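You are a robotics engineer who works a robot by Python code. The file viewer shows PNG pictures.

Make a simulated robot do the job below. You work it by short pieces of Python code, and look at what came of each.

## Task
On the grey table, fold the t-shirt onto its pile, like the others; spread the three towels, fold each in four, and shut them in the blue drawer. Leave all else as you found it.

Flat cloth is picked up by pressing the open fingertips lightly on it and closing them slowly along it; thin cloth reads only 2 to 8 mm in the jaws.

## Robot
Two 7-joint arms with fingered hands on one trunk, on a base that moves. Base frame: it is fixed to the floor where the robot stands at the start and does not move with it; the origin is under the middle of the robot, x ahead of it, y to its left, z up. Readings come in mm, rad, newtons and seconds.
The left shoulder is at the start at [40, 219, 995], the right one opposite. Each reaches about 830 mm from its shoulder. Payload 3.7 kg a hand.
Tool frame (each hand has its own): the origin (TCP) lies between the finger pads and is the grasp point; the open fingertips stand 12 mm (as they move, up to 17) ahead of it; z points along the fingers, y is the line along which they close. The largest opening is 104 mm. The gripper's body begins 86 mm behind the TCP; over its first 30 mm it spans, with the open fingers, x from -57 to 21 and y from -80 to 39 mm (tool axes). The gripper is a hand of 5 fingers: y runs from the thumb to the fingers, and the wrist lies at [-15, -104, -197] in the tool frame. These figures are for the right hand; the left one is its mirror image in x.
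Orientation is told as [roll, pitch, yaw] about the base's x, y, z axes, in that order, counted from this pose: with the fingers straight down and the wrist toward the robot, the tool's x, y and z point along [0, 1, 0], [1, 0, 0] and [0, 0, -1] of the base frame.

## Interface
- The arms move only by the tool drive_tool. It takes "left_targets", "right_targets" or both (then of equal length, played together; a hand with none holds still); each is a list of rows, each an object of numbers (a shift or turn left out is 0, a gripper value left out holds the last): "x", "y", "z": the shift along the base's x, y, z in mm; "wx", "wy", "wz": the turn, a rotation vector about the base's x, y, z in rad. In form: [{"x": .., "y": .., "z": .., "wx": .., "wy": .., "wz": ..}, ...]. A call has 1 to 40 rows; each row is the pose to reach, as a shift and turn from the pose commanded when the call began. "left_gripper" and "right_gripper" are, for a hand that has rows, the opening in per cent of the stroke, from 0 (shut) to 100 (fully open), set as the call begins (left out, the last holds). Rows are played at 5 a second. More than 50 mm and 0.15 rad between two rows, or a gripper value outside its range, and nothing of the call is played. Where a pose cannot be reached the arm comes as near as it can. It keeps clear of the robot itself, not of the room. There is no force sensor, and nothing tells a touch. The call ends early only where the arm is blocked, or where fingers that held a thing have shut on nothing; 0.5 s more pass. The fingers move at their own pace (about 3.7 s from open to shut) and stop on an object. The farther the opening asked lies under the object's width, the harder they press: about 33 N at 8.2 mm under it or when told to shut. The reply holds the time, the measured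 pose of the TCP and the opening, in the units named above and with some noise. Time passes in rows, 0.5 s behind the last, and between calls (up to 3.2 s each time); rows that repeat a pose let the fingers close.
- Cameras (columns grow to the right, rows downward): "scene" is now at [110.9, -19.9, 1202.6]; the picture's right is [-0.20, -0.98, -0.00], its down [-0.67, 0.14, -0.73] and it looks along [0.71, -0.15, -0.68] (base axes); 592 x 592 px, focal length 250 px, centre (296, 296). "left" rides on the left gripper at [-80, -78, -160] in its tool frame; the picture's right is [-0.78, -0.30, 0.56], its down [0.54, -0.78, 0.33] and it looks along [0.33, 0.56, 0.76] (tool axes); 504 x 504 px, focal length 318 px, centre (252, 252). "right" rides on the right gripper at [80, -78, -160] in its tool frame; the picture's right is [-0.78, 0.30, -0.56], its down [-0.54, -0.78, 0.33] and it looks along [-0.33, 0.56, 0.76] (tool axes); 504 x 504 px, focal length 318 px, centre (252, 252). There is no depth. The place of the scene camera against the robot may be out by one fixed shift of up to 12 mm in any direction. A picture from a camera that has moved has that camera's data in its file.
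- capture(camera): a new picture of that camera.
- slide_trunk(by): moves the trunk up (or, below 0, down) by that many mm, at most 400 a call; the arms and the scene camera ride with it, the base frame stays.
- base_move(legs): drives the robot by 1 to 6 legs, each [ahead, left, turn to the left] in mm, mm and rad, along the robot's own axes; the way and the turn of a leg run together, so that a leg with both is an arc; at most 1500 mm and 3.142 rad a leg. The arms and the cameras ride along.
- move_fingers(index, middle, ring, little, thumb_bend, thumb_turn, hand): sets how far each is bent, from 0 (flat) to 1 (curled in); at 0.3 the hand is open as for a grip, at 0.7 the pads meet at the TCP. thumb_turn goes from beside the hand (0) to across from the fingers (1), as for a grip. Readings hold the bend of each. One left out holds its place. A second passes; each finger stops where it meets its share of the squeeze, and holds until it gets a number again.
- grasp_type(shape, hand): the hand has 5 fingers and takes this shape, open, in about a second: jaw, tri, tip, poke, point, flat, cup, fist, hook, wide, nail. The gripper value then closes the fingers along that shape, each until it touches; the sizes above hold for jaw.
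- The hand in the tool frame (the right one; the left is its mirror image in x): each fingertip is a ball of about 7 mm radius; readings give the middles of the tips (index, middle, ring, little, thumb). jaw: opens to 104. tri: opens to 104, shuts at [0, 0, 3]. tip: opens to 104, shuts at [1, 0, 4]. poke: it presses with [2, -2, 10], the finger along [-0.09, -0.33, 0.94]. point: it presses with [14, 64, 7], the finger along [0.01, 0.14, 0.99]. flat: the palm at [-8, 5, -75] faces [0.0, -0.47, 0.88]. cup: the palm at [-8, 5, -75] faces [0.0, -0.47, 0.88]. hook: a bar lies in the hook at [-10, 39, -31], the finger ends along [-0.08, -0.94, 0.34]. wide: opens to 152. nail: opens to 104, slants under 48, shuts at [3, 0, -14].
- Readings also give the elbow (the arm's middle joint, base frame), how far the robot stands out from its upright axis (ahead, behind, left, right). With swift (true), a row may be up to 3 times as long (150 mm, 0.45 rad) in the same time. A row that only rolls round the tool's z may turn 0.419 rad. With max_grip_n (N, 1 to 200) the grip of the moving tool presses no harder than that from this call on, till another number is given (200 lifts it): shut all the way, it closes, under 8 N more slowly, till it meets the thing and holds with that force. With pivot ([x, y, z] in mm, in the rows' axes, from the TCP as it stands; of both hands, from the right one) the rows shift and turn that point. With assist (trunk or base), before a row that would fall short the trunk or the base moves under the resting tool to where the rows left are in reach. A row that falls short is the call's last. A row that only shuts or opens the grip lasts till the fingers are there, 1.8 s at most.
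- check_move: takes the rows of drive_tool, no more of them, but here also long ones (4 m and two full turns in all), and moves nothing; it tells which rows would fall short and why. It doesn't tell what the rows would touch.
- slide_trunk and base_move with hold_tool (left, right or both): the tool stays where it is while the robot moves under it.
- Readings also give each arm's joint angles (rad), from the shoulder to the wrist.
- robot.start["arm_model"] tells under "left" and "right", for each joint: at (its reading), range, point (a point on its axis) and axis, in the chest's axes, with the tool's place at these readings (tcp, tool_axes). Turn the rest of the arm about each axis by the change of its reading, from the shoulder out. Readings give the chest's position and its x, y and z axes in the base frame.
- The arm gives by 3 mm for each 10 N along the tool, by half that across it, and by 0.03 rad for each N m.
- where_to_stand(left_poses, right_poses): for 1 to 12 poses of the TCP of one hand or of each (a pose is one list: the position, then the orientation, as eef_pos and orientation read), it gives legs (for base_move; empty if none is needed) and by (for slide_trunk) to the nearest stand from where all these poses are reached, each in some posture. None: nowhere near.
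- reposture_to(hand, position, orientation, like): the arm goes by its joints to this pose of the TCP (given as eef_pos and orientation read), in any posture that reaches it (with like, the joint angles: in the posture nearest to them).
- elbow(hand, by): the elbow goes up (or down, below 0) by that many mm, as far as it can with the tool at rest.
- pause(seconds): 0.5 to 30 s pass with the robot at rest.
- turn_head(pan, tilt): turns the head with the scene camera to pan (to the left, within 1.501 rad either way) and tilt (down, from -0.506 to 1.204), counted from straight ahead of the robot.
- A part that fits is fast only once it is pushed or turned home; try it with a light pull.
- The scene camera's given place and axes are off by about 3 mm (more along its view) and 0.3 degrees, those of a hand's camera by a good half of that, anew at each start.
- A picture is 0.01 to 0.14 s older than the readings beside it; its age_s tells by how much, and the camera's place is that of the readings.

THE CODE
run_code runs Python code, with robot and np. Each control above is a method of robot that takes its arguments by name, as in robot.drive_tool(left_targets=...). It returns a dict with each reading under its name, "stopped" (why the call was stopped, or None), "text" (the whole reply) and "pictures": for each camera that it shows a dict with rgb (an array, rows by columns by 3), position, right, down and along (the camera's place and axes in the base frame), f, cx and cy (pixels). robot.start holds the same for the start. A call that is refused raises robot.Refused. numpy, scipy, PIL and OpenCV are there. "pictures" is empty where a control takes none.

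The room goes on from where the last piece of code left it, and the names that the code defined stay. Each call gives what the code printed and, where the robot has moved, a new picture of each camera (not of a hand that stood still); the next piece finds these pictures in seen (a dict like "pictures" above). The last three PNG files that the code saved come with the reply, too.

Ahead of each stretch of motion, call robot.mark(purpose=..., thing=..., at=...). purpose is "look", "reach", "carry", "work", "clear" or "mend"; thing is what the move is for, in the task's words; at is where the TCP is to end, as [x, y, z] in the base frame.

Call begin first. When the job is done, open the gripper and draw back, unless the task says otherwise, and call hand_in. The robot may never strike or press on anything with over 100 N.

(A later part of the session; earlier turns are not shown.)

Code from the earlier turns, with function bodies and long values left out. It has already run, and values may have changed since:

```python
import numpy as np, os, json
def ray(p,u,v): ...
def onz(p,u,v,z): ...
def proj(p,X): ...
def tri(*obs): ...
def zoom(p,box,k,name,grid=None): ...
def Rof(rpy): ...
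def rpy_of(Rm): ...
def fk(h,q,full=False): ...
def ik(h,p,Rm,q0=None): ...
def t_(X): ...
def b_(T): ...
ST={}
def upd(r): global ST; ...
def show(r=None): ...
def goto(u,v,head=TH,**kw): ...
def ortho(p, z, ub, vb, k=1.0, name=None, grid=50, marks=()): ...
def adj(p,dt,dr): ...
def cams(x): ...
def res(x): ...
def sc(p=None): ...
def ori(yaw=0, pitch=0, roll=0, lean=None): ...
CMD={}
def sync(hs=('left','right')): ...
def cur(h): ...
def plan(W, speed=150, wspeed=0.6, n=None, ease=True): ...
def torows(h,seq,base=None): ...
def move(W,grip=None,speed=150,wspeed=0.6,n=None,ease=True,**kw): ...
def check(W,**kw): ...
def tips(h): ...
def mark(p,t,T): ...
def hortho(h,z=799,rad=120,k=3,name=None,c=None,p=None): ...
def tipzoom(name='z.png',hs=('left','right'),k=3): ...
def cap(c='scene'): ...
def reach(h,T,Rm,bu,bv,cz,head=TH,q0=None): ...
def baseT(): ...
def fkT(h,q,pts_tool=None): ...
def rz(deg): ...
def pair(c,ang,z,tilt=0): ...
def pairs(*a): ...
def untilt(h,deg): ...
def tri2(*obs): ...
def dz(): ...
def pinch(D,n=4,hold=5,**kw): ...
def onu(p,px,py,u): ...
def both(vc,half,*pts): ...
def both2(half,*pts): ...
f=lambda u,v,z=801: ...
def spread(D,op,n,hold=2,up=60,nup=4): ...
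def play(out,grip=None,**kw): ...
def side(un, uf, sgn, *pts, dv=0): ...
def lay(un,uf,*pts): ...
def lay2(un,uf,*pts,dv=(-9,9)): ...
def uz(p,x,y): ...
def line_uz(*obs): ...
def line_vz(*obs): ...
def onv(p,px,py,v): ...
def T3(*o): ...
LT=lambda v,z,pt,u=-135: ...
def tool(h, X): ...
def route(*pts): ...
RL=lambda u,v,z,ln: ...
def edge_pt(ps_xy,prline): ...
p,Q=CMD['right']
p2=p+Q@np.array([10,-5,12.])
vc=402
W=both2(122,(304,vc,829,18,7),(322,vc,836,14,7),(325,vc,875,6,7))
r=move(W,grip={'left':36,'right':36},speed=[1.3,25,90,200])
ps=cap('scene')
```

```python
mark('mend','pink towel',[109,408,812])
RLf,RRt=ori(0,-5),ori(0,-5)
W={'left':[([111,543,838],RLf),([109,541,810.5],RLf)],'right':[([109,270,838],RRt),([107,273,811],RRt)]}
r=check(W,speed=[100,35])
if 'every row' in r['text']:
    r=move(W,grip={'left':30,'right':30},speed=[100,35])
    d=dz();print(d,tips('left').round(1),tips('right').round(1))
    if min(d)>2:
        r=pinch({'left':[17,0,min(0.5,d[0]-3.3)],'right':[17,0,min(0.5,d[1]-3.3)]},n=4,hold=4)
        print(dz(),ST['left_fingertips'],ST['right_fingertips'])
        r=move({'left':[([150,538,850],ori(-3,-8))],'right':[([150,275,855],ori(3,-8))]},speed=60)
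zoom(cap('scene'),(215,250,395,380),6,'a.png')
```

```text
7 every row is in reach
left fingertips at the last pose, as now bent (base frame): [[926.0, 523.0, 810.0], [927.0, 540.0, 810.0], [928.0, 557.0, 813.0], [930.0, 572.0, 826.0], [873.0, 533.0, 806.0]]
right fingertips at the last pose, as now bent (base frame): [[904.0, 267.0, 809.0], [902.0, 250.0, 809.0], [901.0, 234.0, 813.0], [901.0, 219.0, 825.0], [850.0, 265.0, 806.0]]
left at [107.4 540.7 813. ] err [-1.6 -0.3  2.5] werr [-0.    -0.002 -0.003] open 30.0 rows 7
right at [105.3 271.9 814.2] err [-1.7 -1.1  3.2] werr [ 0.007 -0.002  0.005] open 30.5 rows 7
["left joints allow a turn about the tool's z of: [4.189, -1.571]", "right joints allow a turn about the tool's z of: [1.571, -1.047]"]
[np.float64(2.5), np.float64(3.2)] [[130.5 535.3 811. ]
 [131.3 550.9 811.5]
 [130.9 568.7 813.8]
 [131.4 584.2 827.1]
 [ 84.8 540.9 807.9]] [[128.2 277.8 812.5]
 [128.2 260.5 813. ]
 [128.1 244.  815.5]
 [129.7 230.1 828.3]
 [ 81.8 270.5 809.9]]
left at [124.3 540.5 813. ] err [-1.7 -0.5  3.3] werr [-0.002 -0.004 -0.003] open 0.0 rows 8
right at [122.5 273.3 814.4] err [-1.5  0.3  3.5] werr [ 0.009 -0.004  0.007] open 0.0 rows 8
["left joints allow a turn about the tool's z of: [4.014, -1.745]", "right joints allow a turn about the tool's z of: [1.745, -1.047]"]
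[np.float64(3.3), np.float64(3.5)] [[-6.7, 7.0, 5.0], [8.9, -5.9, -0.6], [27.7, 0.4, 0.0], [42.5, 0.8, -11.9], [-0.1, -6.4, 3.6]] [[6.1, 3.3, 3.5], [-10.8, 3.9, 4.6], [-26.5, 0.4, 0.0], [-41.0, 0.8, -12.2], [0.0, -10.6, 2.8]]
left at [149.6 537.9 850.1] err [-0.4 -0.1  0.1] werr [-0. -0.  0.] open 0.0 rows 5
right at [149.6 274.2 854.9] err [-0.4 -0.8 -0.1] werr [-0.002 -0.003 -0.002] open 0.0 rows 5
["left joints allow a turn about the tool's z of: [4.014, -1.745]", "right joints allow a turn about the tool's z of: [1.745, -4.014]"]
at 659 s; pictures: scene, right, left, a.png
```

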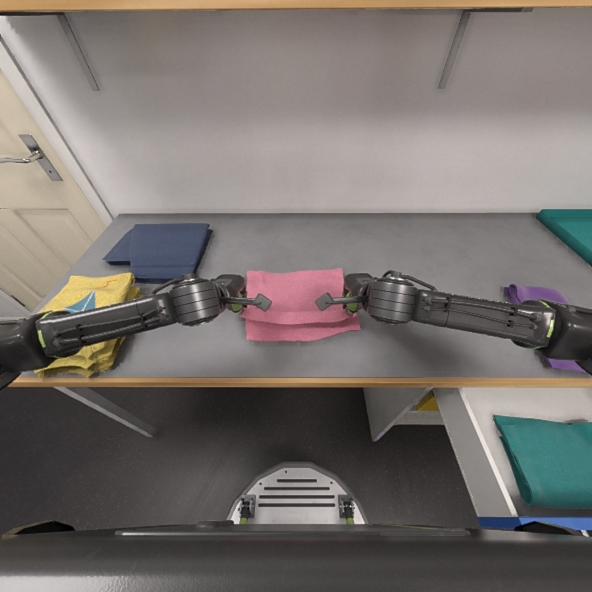

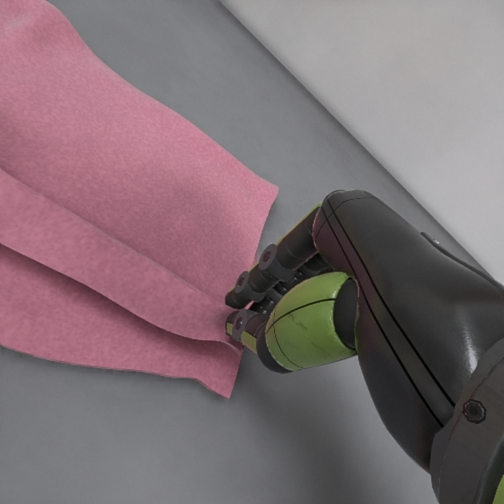

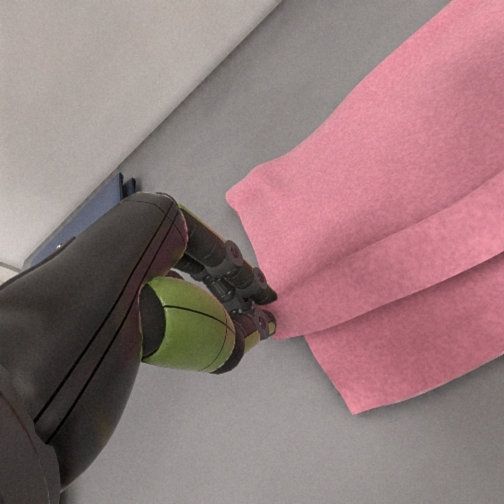

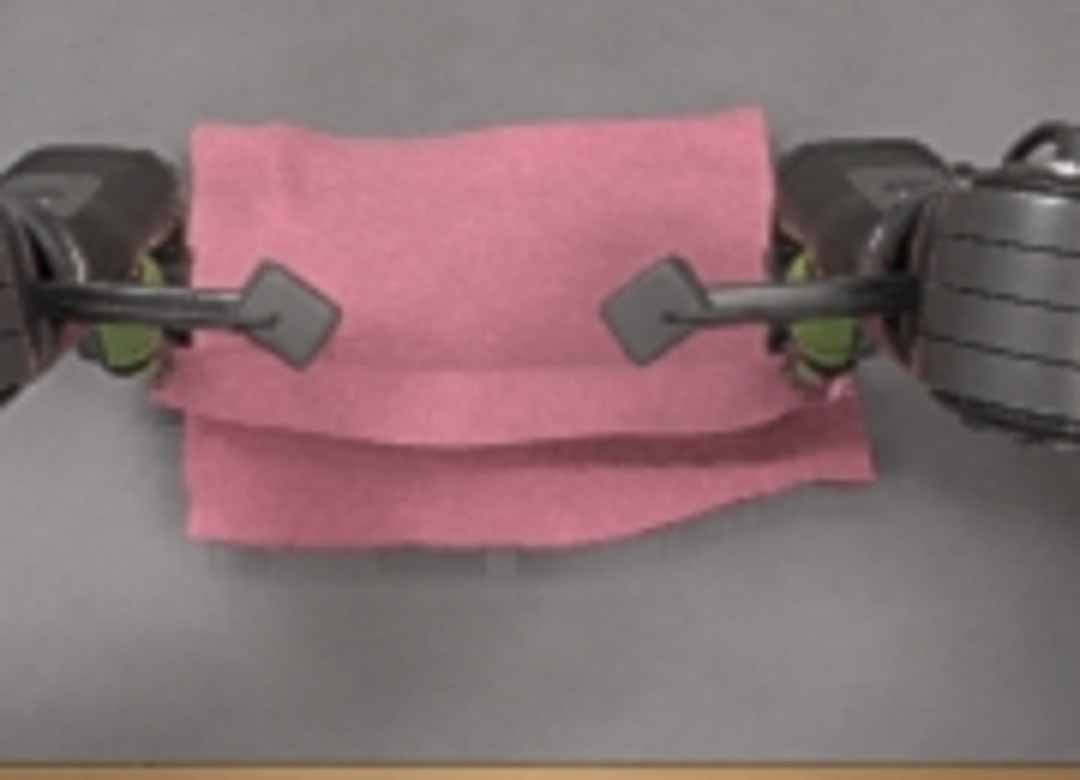

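```python
def pair(*pts):
    return {'left':[([ul,vl,z],ori(-4,pt)) for ul,vl,ur,vr,z,pt in pts],'right':[([ur,vr,z],ori(4,pt)) for ul,vl,ur,vr,z,pt in pts]}
W=pair((230,535,232,273,930,-8),(325,532,335,272,1015,-4),(352,530,375,270,1018,0))
r=check(W,speed=130)
if 'every row' in r['text']: r=move(W,speed=[130,130,90])
print(ST['left_fingertips'],ST['right_fingertips'])
ps=cap('scene');ortho(ps,801,(30,450),(170,630),2.2,'o.png',20)
```

```text
12 every row is in reach
left fingertips at the last pose, as now bent (base frame): [[1147.0, 493.0, 1014.0], [1137.0, 511.0, 1020.0], [1145.0, 529.0, 1019.0], [1148.0, 544.0, 1031.0], [1134.0, 502.0, 1017.0]]
right fingertips at the last pose, as now bent (base frame): [[1147.0, 245.0, 1014.0], [1147.0, 228.0, 1014.0], [1144.0, 212.0, 1018.0], [1146.0, 197.0, 1030.0], [1134.0, 239.0, 1015.0]]
left at [ 352.4  529.9 1018.5] err [ 0.4 -0.1  0.5] werr [-0.    -0.003 -0.003] open 0.0 rows 12
right at [ 374.7  269.2 1018.3] err [-0.3 -0.8  0.3] werr [ 0.    -0.003  0.005] open 0.0 rows 12
["left joints allow a turn about the tool's z of: [0.873, -1.047]", "right joints allow a turn about the tool's z of: [0.873, -0.524]"]
[[-6.7, 7.0, 5.0], [8.9, -5.9, -0.6], [27.7, 0.4, 0.0], [42.5, 0.8, -11.9], [-0.8, -6.4, 2.2]] [[6.1, 3.3, 3.5], [-10.8, 3.9, 4.6], [-26.5, 0.4, 0.0], [-41.0, 0.8, -12.2], [-0.2, -10.0, 3.6]]
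at 663 s; pictures: scene, right, left, o.png
```

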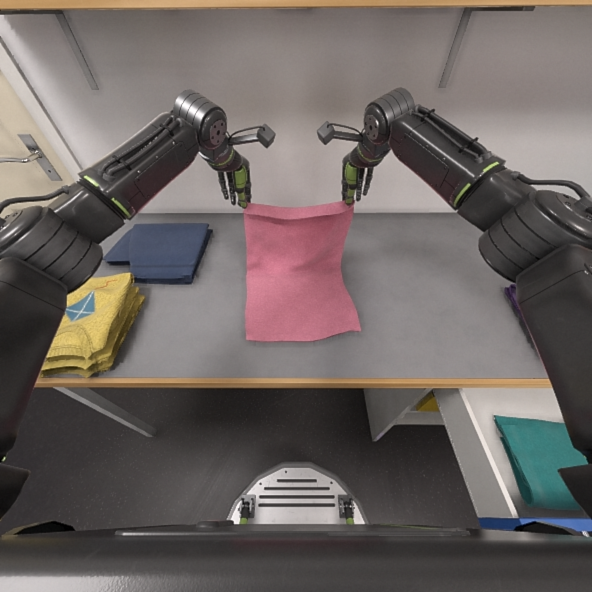

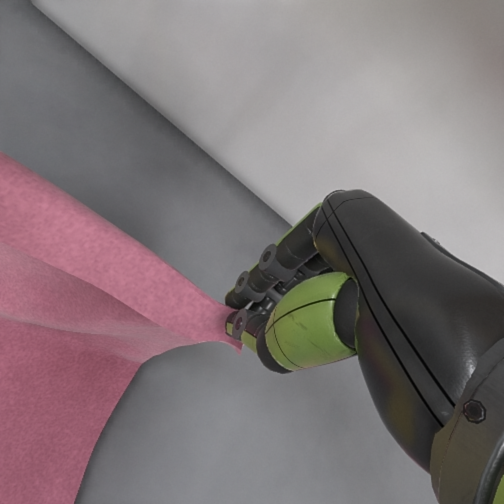

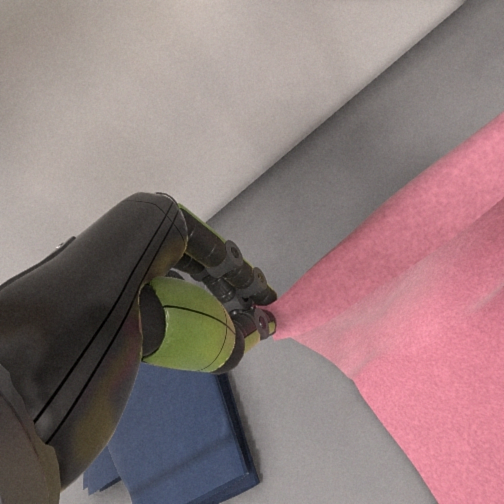

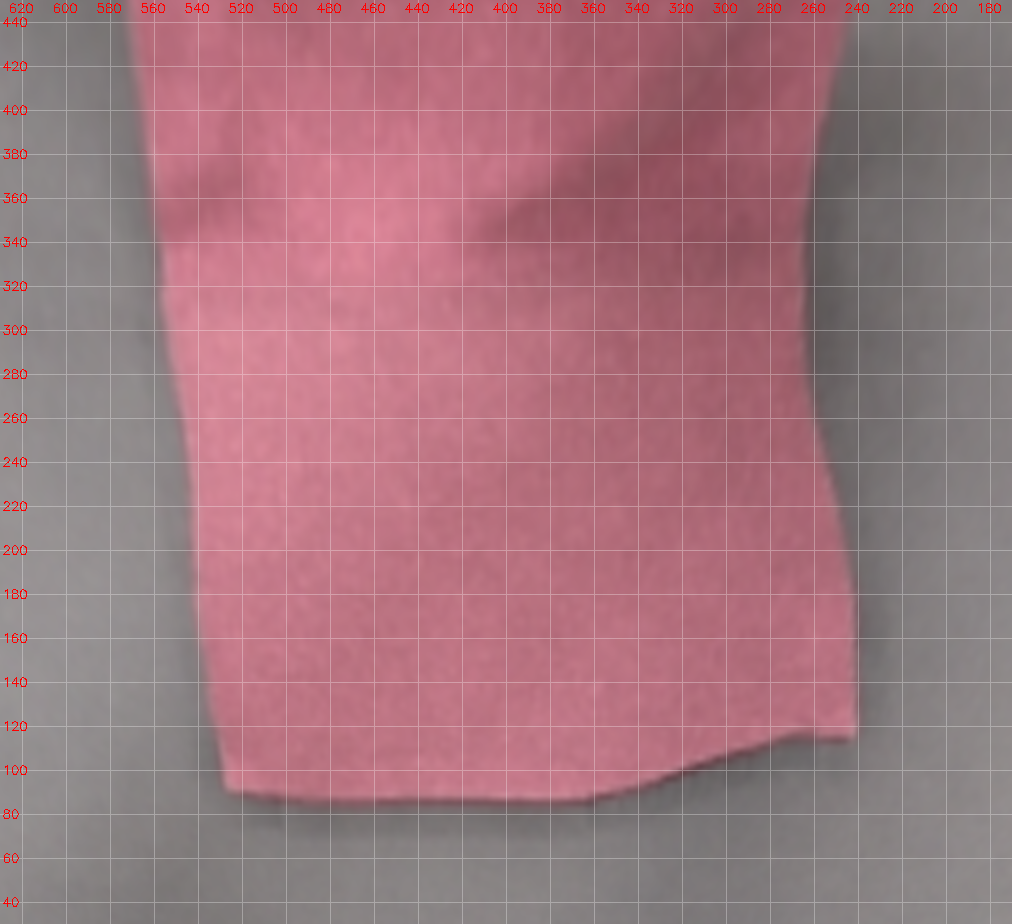

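```python
W=pair((305,527,323,266,995,-5),(232,524,250,262,930,-10),(170,522,188,260,865,-12),(135,522,153,260,824,-10))
r=move(W,speed=[110,120,110,70])
ps=cap('scene');ortho(ps,803,(30,450),(170,630),2.2,'o.png',20)
```

```text
left at [134.2 522.3 825.2] err [-0.8  0.3  1.2] werr [-0.002  0.002  0.001] open 0.0 rows 15
right at [152.5 259.  823.5] err [-0.5 -1.  -0.5] werr [ 0.006 -0.005  0.003] open 0.0 rows 15
["left joints allow a turn about the tool's z of: [1.047, -0.873]", "right joints allow a turn about the tool's z of: [1.745, -0.873]"]
at 666 s; pictures: scene, right, left, o.png
```

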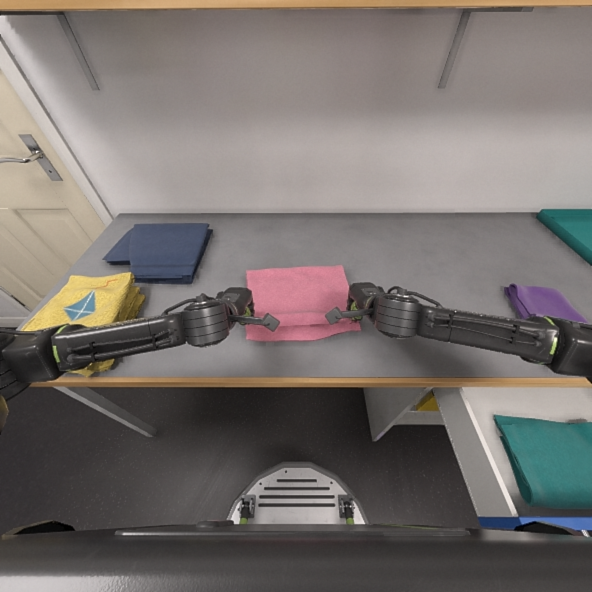

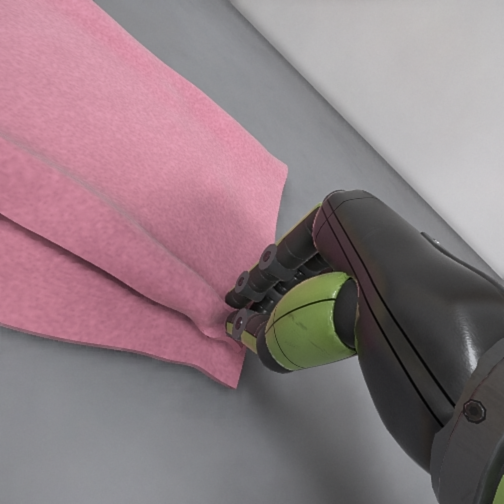

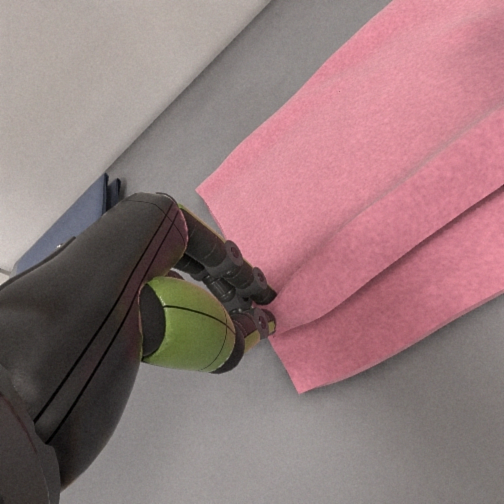

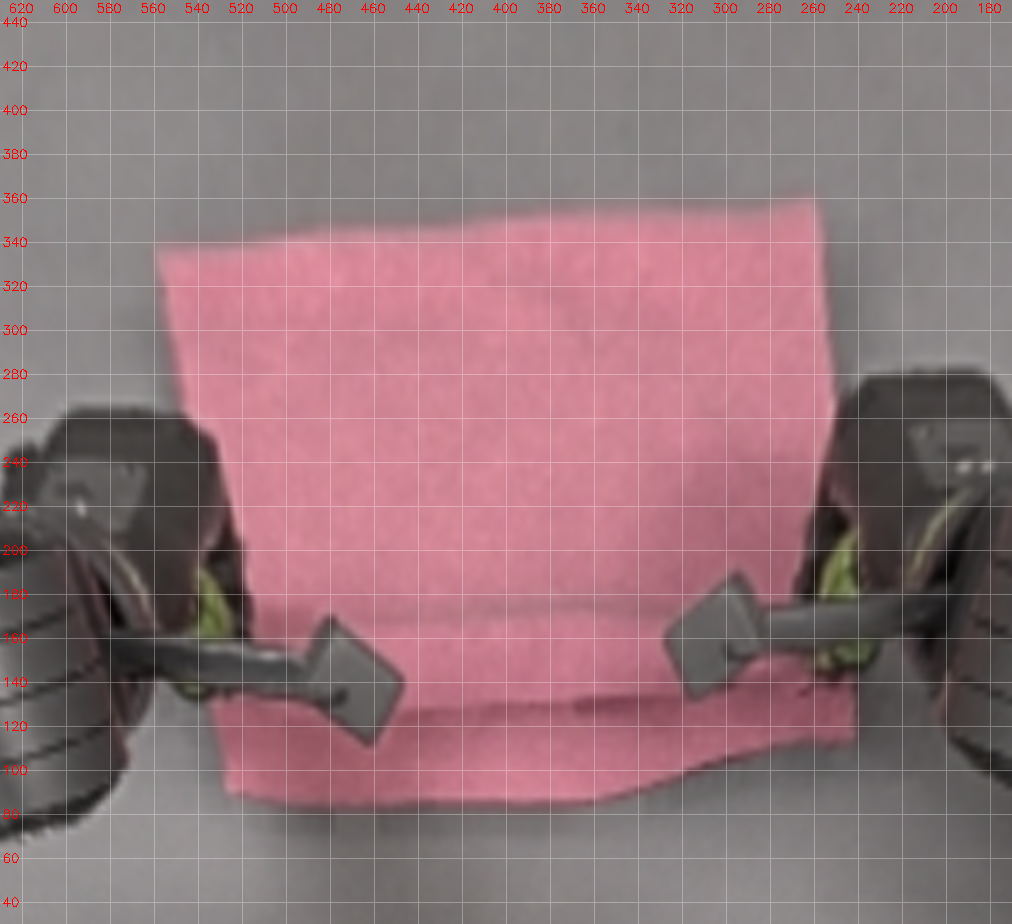

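```python
r=move(pair((139,522,157,260,838,-14)),n=2)
mark('clear','pink towel',[150,395,885])
W=pair((139,522,157,260,839,-14),(137,522,155,260,843,-12),(140,530,160,255,885,-4))
r=move(W,grip={'left':58,'right':52},speed=[1,6,90])
ps=cap('scene');ortho(ps,803,(30,450),(170,630),2.2,'o.png',20)
hortho('left',803,130,3,'l.png',p=cap('left'),c=[170,450]);hortho('right',803,130,3,'r.png',p=cap('right'),c=[170,330])
```

```text
left at [138.5 521.9 838.5] err [-0.5 -0.1  0.5] werr [0.001 0.    0.   ] open 0.0 rows 2
right at [155.9 259.  837.8] err [-1.1 -1.  -0.2] werr [0.002 0.003 0.006] open 0.0 rows 2
["left joints allow a turn about the tool's z of: [1.047, -0.873]", "right joints allow a turn about the tool's z of: [1.745, -0.873]"]
left at [139.2 529.8 885.5] err [-0.8 -0.2  0.5] werr [0.    0.002 0.004] open 60.3 rows 12
right at [158.6 254.2 885. ] err [-1.4 -0.8  0. ] werr [0.007 0.    0.003] open 53.8 rows 12
["left joints allow a turn about the tool's z of: [4.014, -1.745]", "right joints allow a turn about the tool's z of: [1.92, -3.84]"]
at 671 s; pictures: scene, right, left, o.png, l.png, r.png
```

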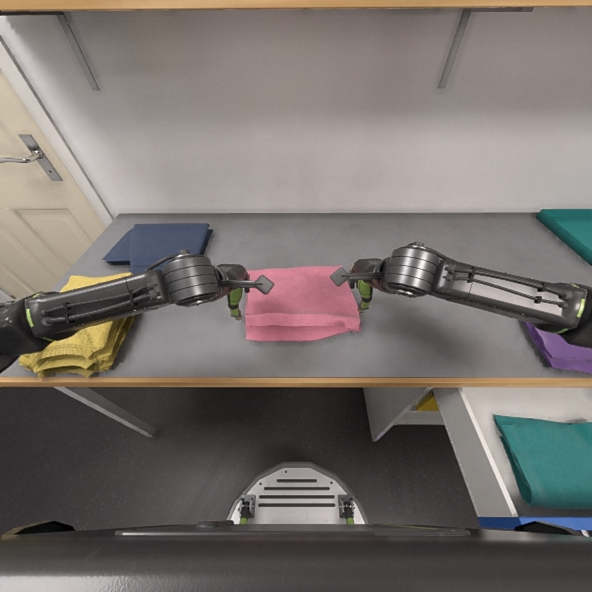

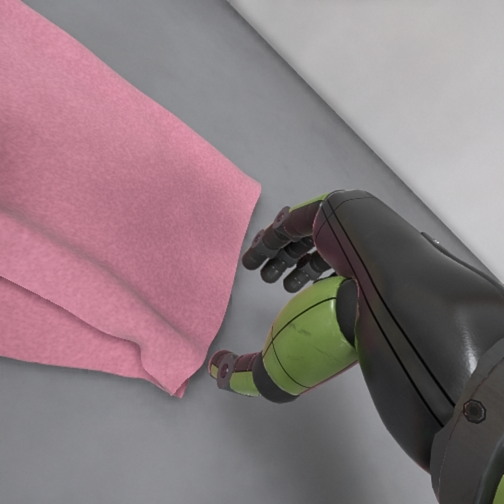

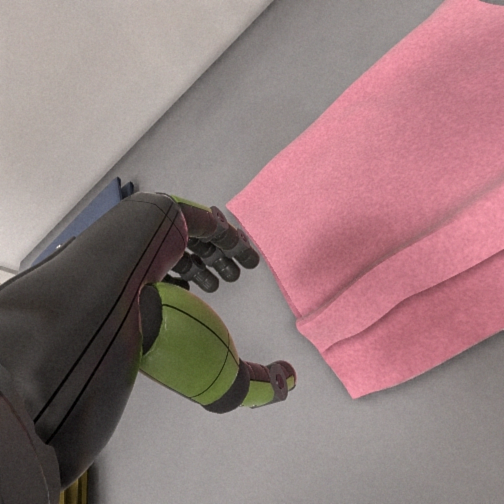

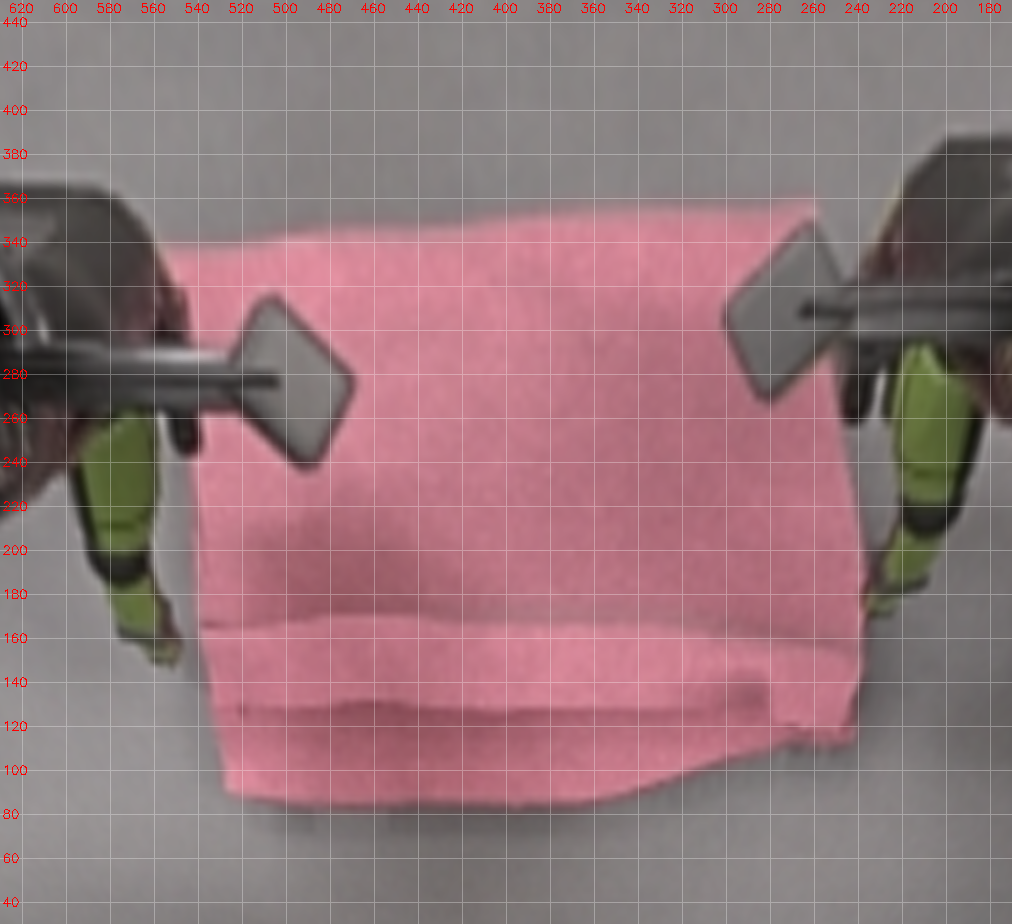

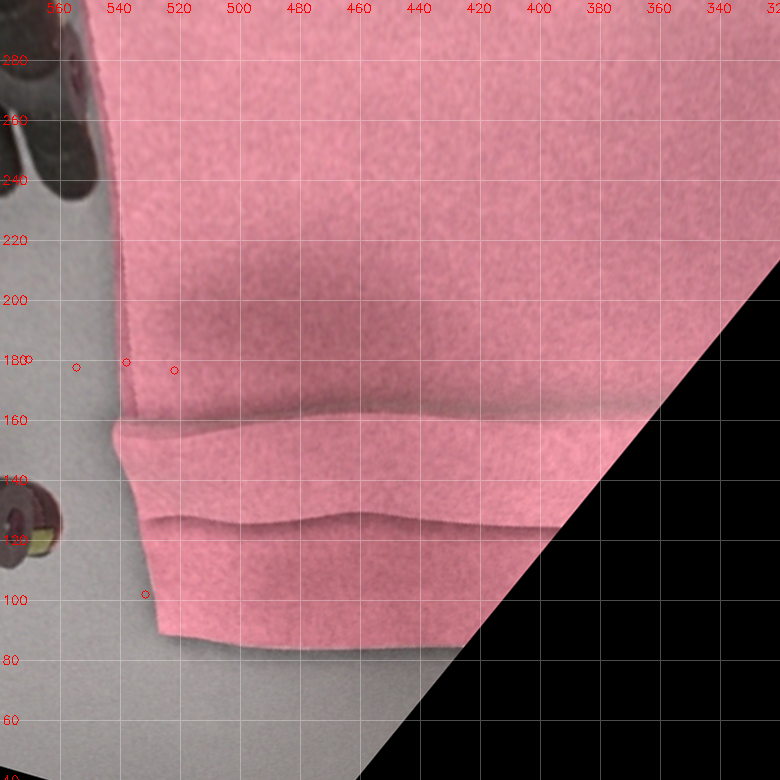

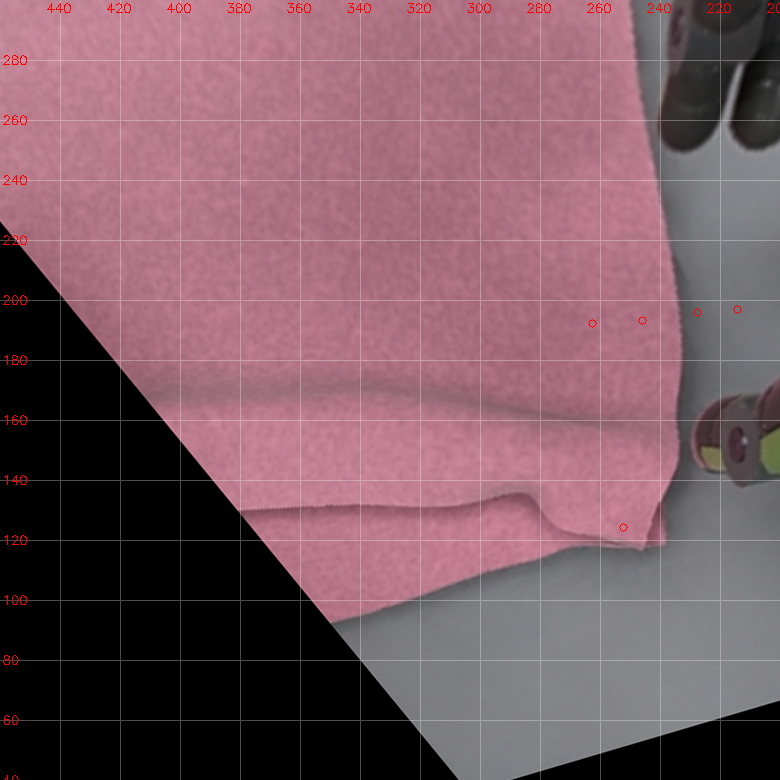

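```python
mark('mend','pink towel',[73,392,813])
def duo(u,dzz,pt,half=100,vc=393): return ([u,vc+half,812+dzz],ori(-20,pt)),([u+8,vc-half,813.5+dzz],ori(20,pt))
def duoW(*pts): 
    a=[duo(*p) for p in pts];return {'left':[x[0] for x in a],'right':[x[1] for x in a]}
r=check(duoW((240,45,-1.5),(253,20,-1.5),(253,0,-1.5),(72,0,-1.5)),speed=100)
if 'every row' in r['text']:
    r=move(duoW((235,55,-1.5),(253,25,-1.5)),grip={'left':100,'right':100},speed=[80,50])
    r=move(duoW((253,0,-1.5)),speed=35);d=dz();print(d,tips('left').round(1),tips('right').round(1))
    if min(d)>1.2:
        r=move(duoW((72,0,-1.5)),speed=90);print(dz(),tips('left').round(1),tips('right').round(1))
zoom(cap('scene'),(205,290,395,440),5.5,'a.png')
```

```text
17 every row is in reach
left fingertips at the last pose, as now bent (base frame): [[891.0, 465.0, 810.0], [898.0, 480.0, 810.0], [904.0, 495.0, 813.0], [912.0, 509.0, 826.0], [825.0, 501.0, 809.0]]
right fingertips at the last pose, as now bent (base frame): [[883.0, 300.0, 810.0], [887.0, 284.0, 810.0], [893.0, 267.0, 814.0], [898.0, 253.0, 826.0], [818.0, 276.0, 810.0]]
left at [252.  493.  837.1] err [-1.   0.   0.1] werr [0.001 0.002 0.002] open 102.3 rows 10
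right at [260.2 292.6 837.8] err [-0.8 -0.4 -0.7] werr [ 0.003 -0.001  0.002] open 96.5 rows 10
["left joints allow a turn about the tool's z of: [1.571, -2.094]", "right joints allow a turn about the tool's z of: [2.094, -1.396]"]
left at [252.2 493.2 813.3] err [-0.8  0.2  1.3] werr [0.    0.    0.002] open 102.3 rows 4
right at [260.4 292.  814.3] err [-0.6 -1.   0.8] werr [ 0.003 -0.001  0.002] open 96.5 rows 4
["left joints allow a turn about the tool's z of: [1.396, -1.92]", "right joints allow a turn about the tool's z of: [2.094, -1.396]"]
[np.float64(1.3), np.float64(0.8)] [[305.7 468.3 811.3]
 [311.6 483.5 811.9]
 [317.3 499.  814.3]
 [320.  514.2 833.9]
 [195.8 513.1 810. ]] [[314.1 317.7 813.8]
 [319.4 302.4 811.1]
 [325.3 286.2 816.4]
 [325.2 271.4 834. ]
 [204.7 271.4 811.4]]
at 676 s; pictures: scene, right, left, a.png
```

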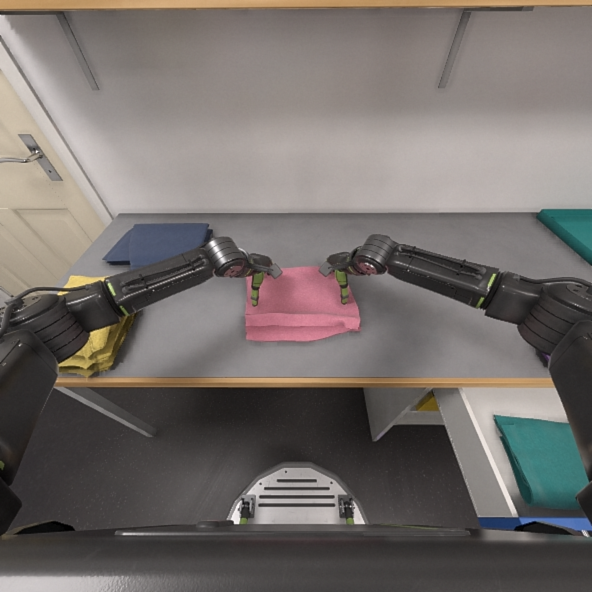

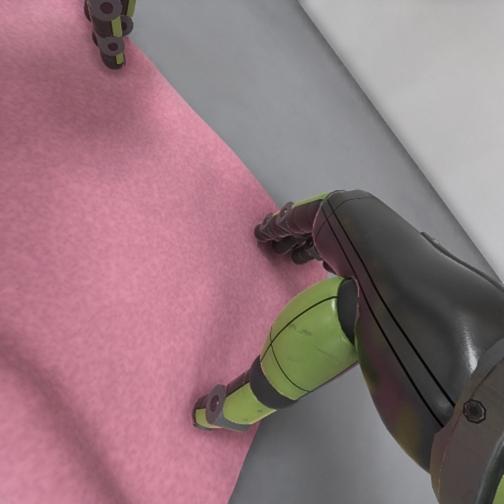

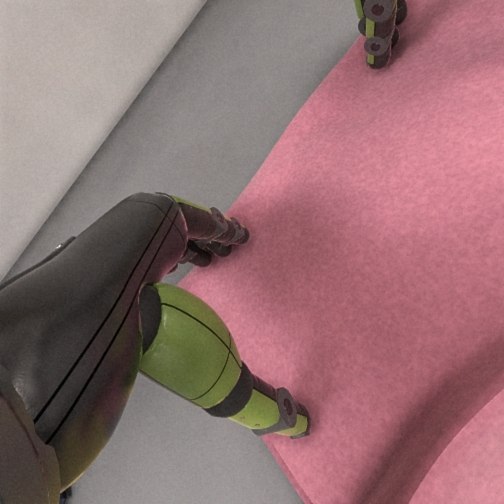

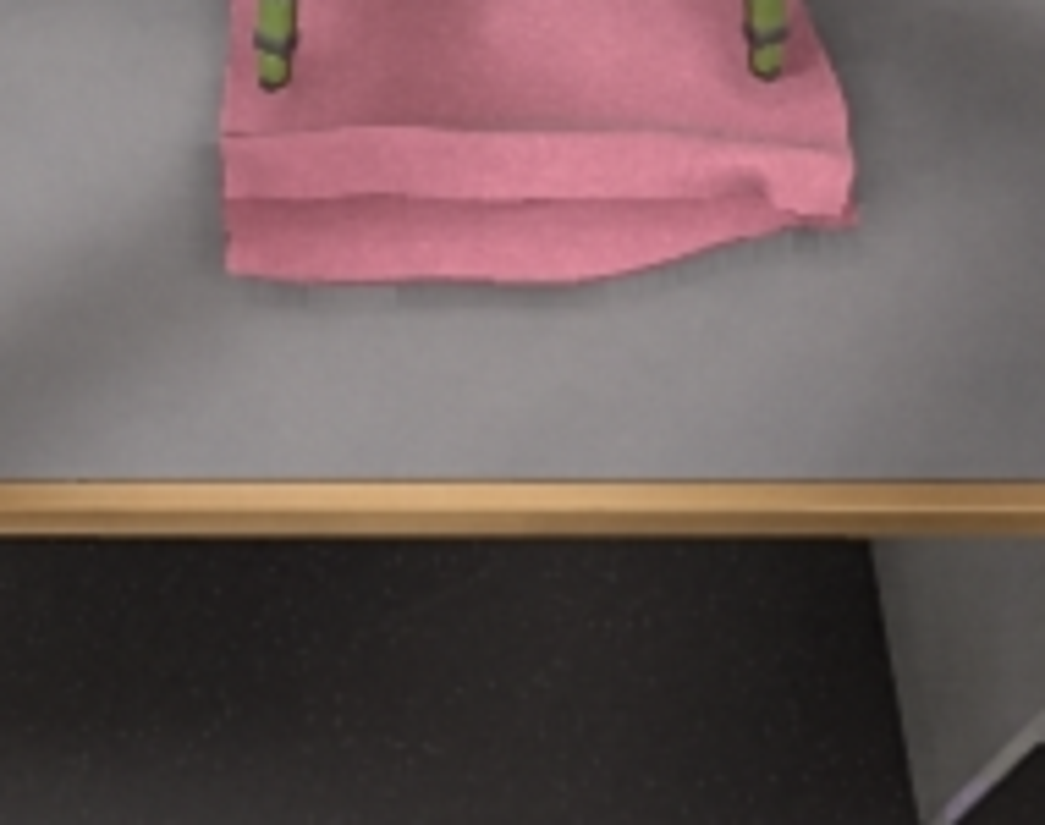

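```python
r=move(duoW((252,-1.8,-1.5),(72,-1.8,-1.5)),speed=[6,90]);print(dz(),tips('left').round(1),tips('right').round(1))
zoom(cap('scene'),(205,290,395,440),5.5,'a.png')
```

```text
left at [ 72.8 492.1 813.2] err [ 0.8 -0.9  3. ] werr [-0.002 -0.001  0.004] open 91.1 rows 12
right at [ 81.1 291.9 814.6] err [ 1.1 -1.1  2.9] werr [ 0.003 -0.003  0.002] open 89.7 rows 12
["left joints allow a turn about the tool's z of: [4.014, -1.745]", "right joints allow a turn about the tool's z of: [1.92, -3.84]"]
[np.float64(3.0), np.float64(2.9)] [[126.3 467.3 811.4]
 [132.2 482.5 811.9]
 [137.8 498.  814.3]
 [140.5 513.2 833.8]
 [ 22.9 509.5 809. ]] [[134.8 317.6 814.2]
 [140.6 301.3 812.5]
 [146.  286.1 816.8]
 [147.3 270.4 835.6]
 [ 31.6 274.6 811. ]]
at 682 s; pictures: scene, right, left, a.png
```

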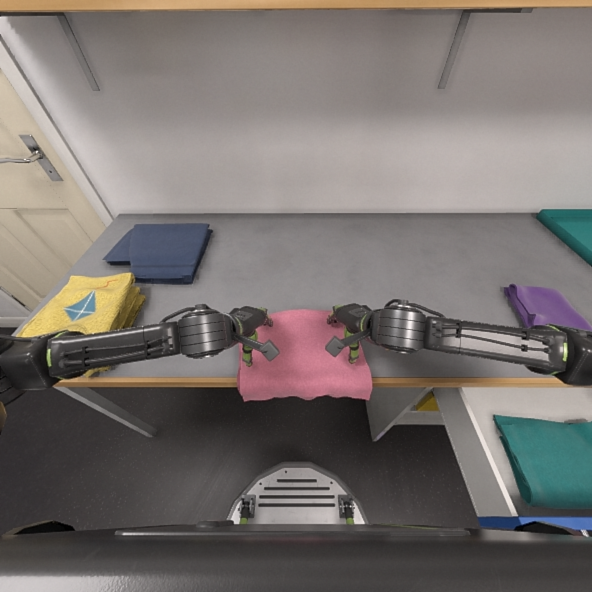

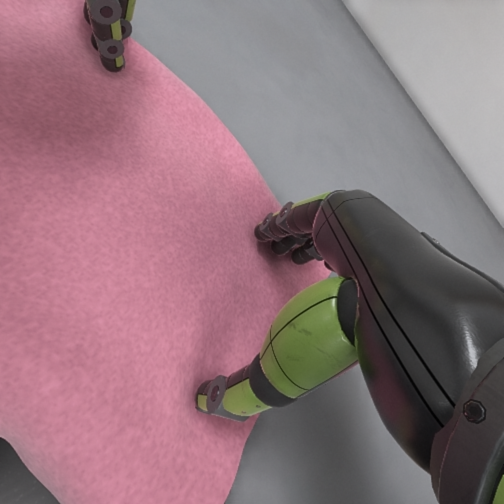

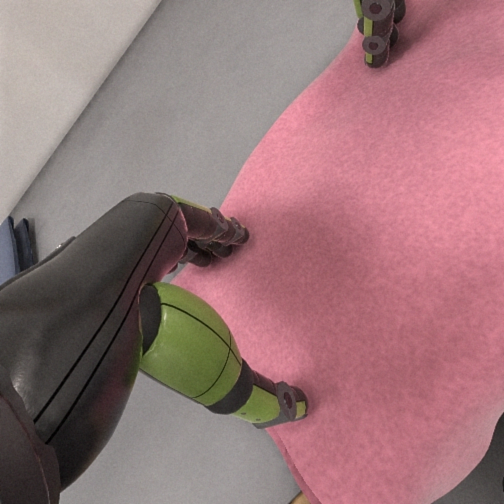

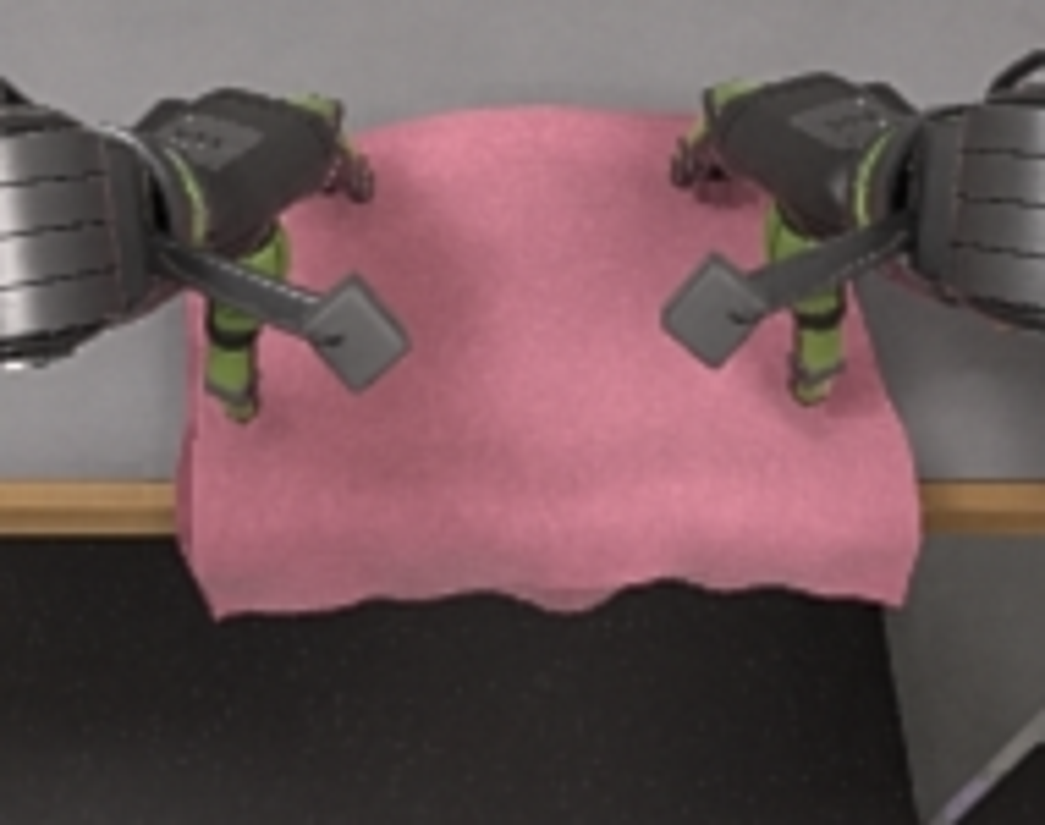

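```python
r=move(duoW((80,-1.8,-0.3),(196,-1.8,-0.3)),speed=[25,90]);print(dz())
mark('clear','pink towel',[190,392,870])
r=move(duoW((196,10,-0.3),(190,62,-0.3)),speed=[50,110])
ps=cap('scene');ortho(ps,803,(-30,390),(170,630),2.2,'o.png',20)
hortho('left',803,150,3,'l.png',p=cap('left'),c=[150,430]);hortho('right',803,150,3,'r.png',p=cap('right'),c=[150,350])
```

```text
left at [194.3 492.6 811.8] err [-1.7 -0.4  1.6] werr [ 0.005  0.001 -0.001] open 91.6 rows 9
right at [202.7 292.5 813.3] err [-1.3 -0.5  1.6] werr [-0.001 -0.002  0.001] open 91.1 rows 9
["left joints allow a turn about the tool's z of: [2.094, -2.618]", "right joints allow a turn about the tool's z of: [2.618, -2.094]"]
[np.float64(1.6), np.float64(1.6)]
left at [189.2 492.7 874.6] err [-0.8 -0.3  0.6] werr [0.004 0.001 0.   ] open 97.2 rows 4
right at [197.1 291.6 874.9] err [-0.9 -1.4 -0.6] werr [-0.002 -0.    -0.001] open 101.5 rows 4
["left joints allow a turn about the tool's z of: [2.618, -2.618]", "right joints allow a turn about the tool's z of: [2.793, -2.443]"]
at 691 s; pictures: scene, right, left, o.png, l.png, r.png
```

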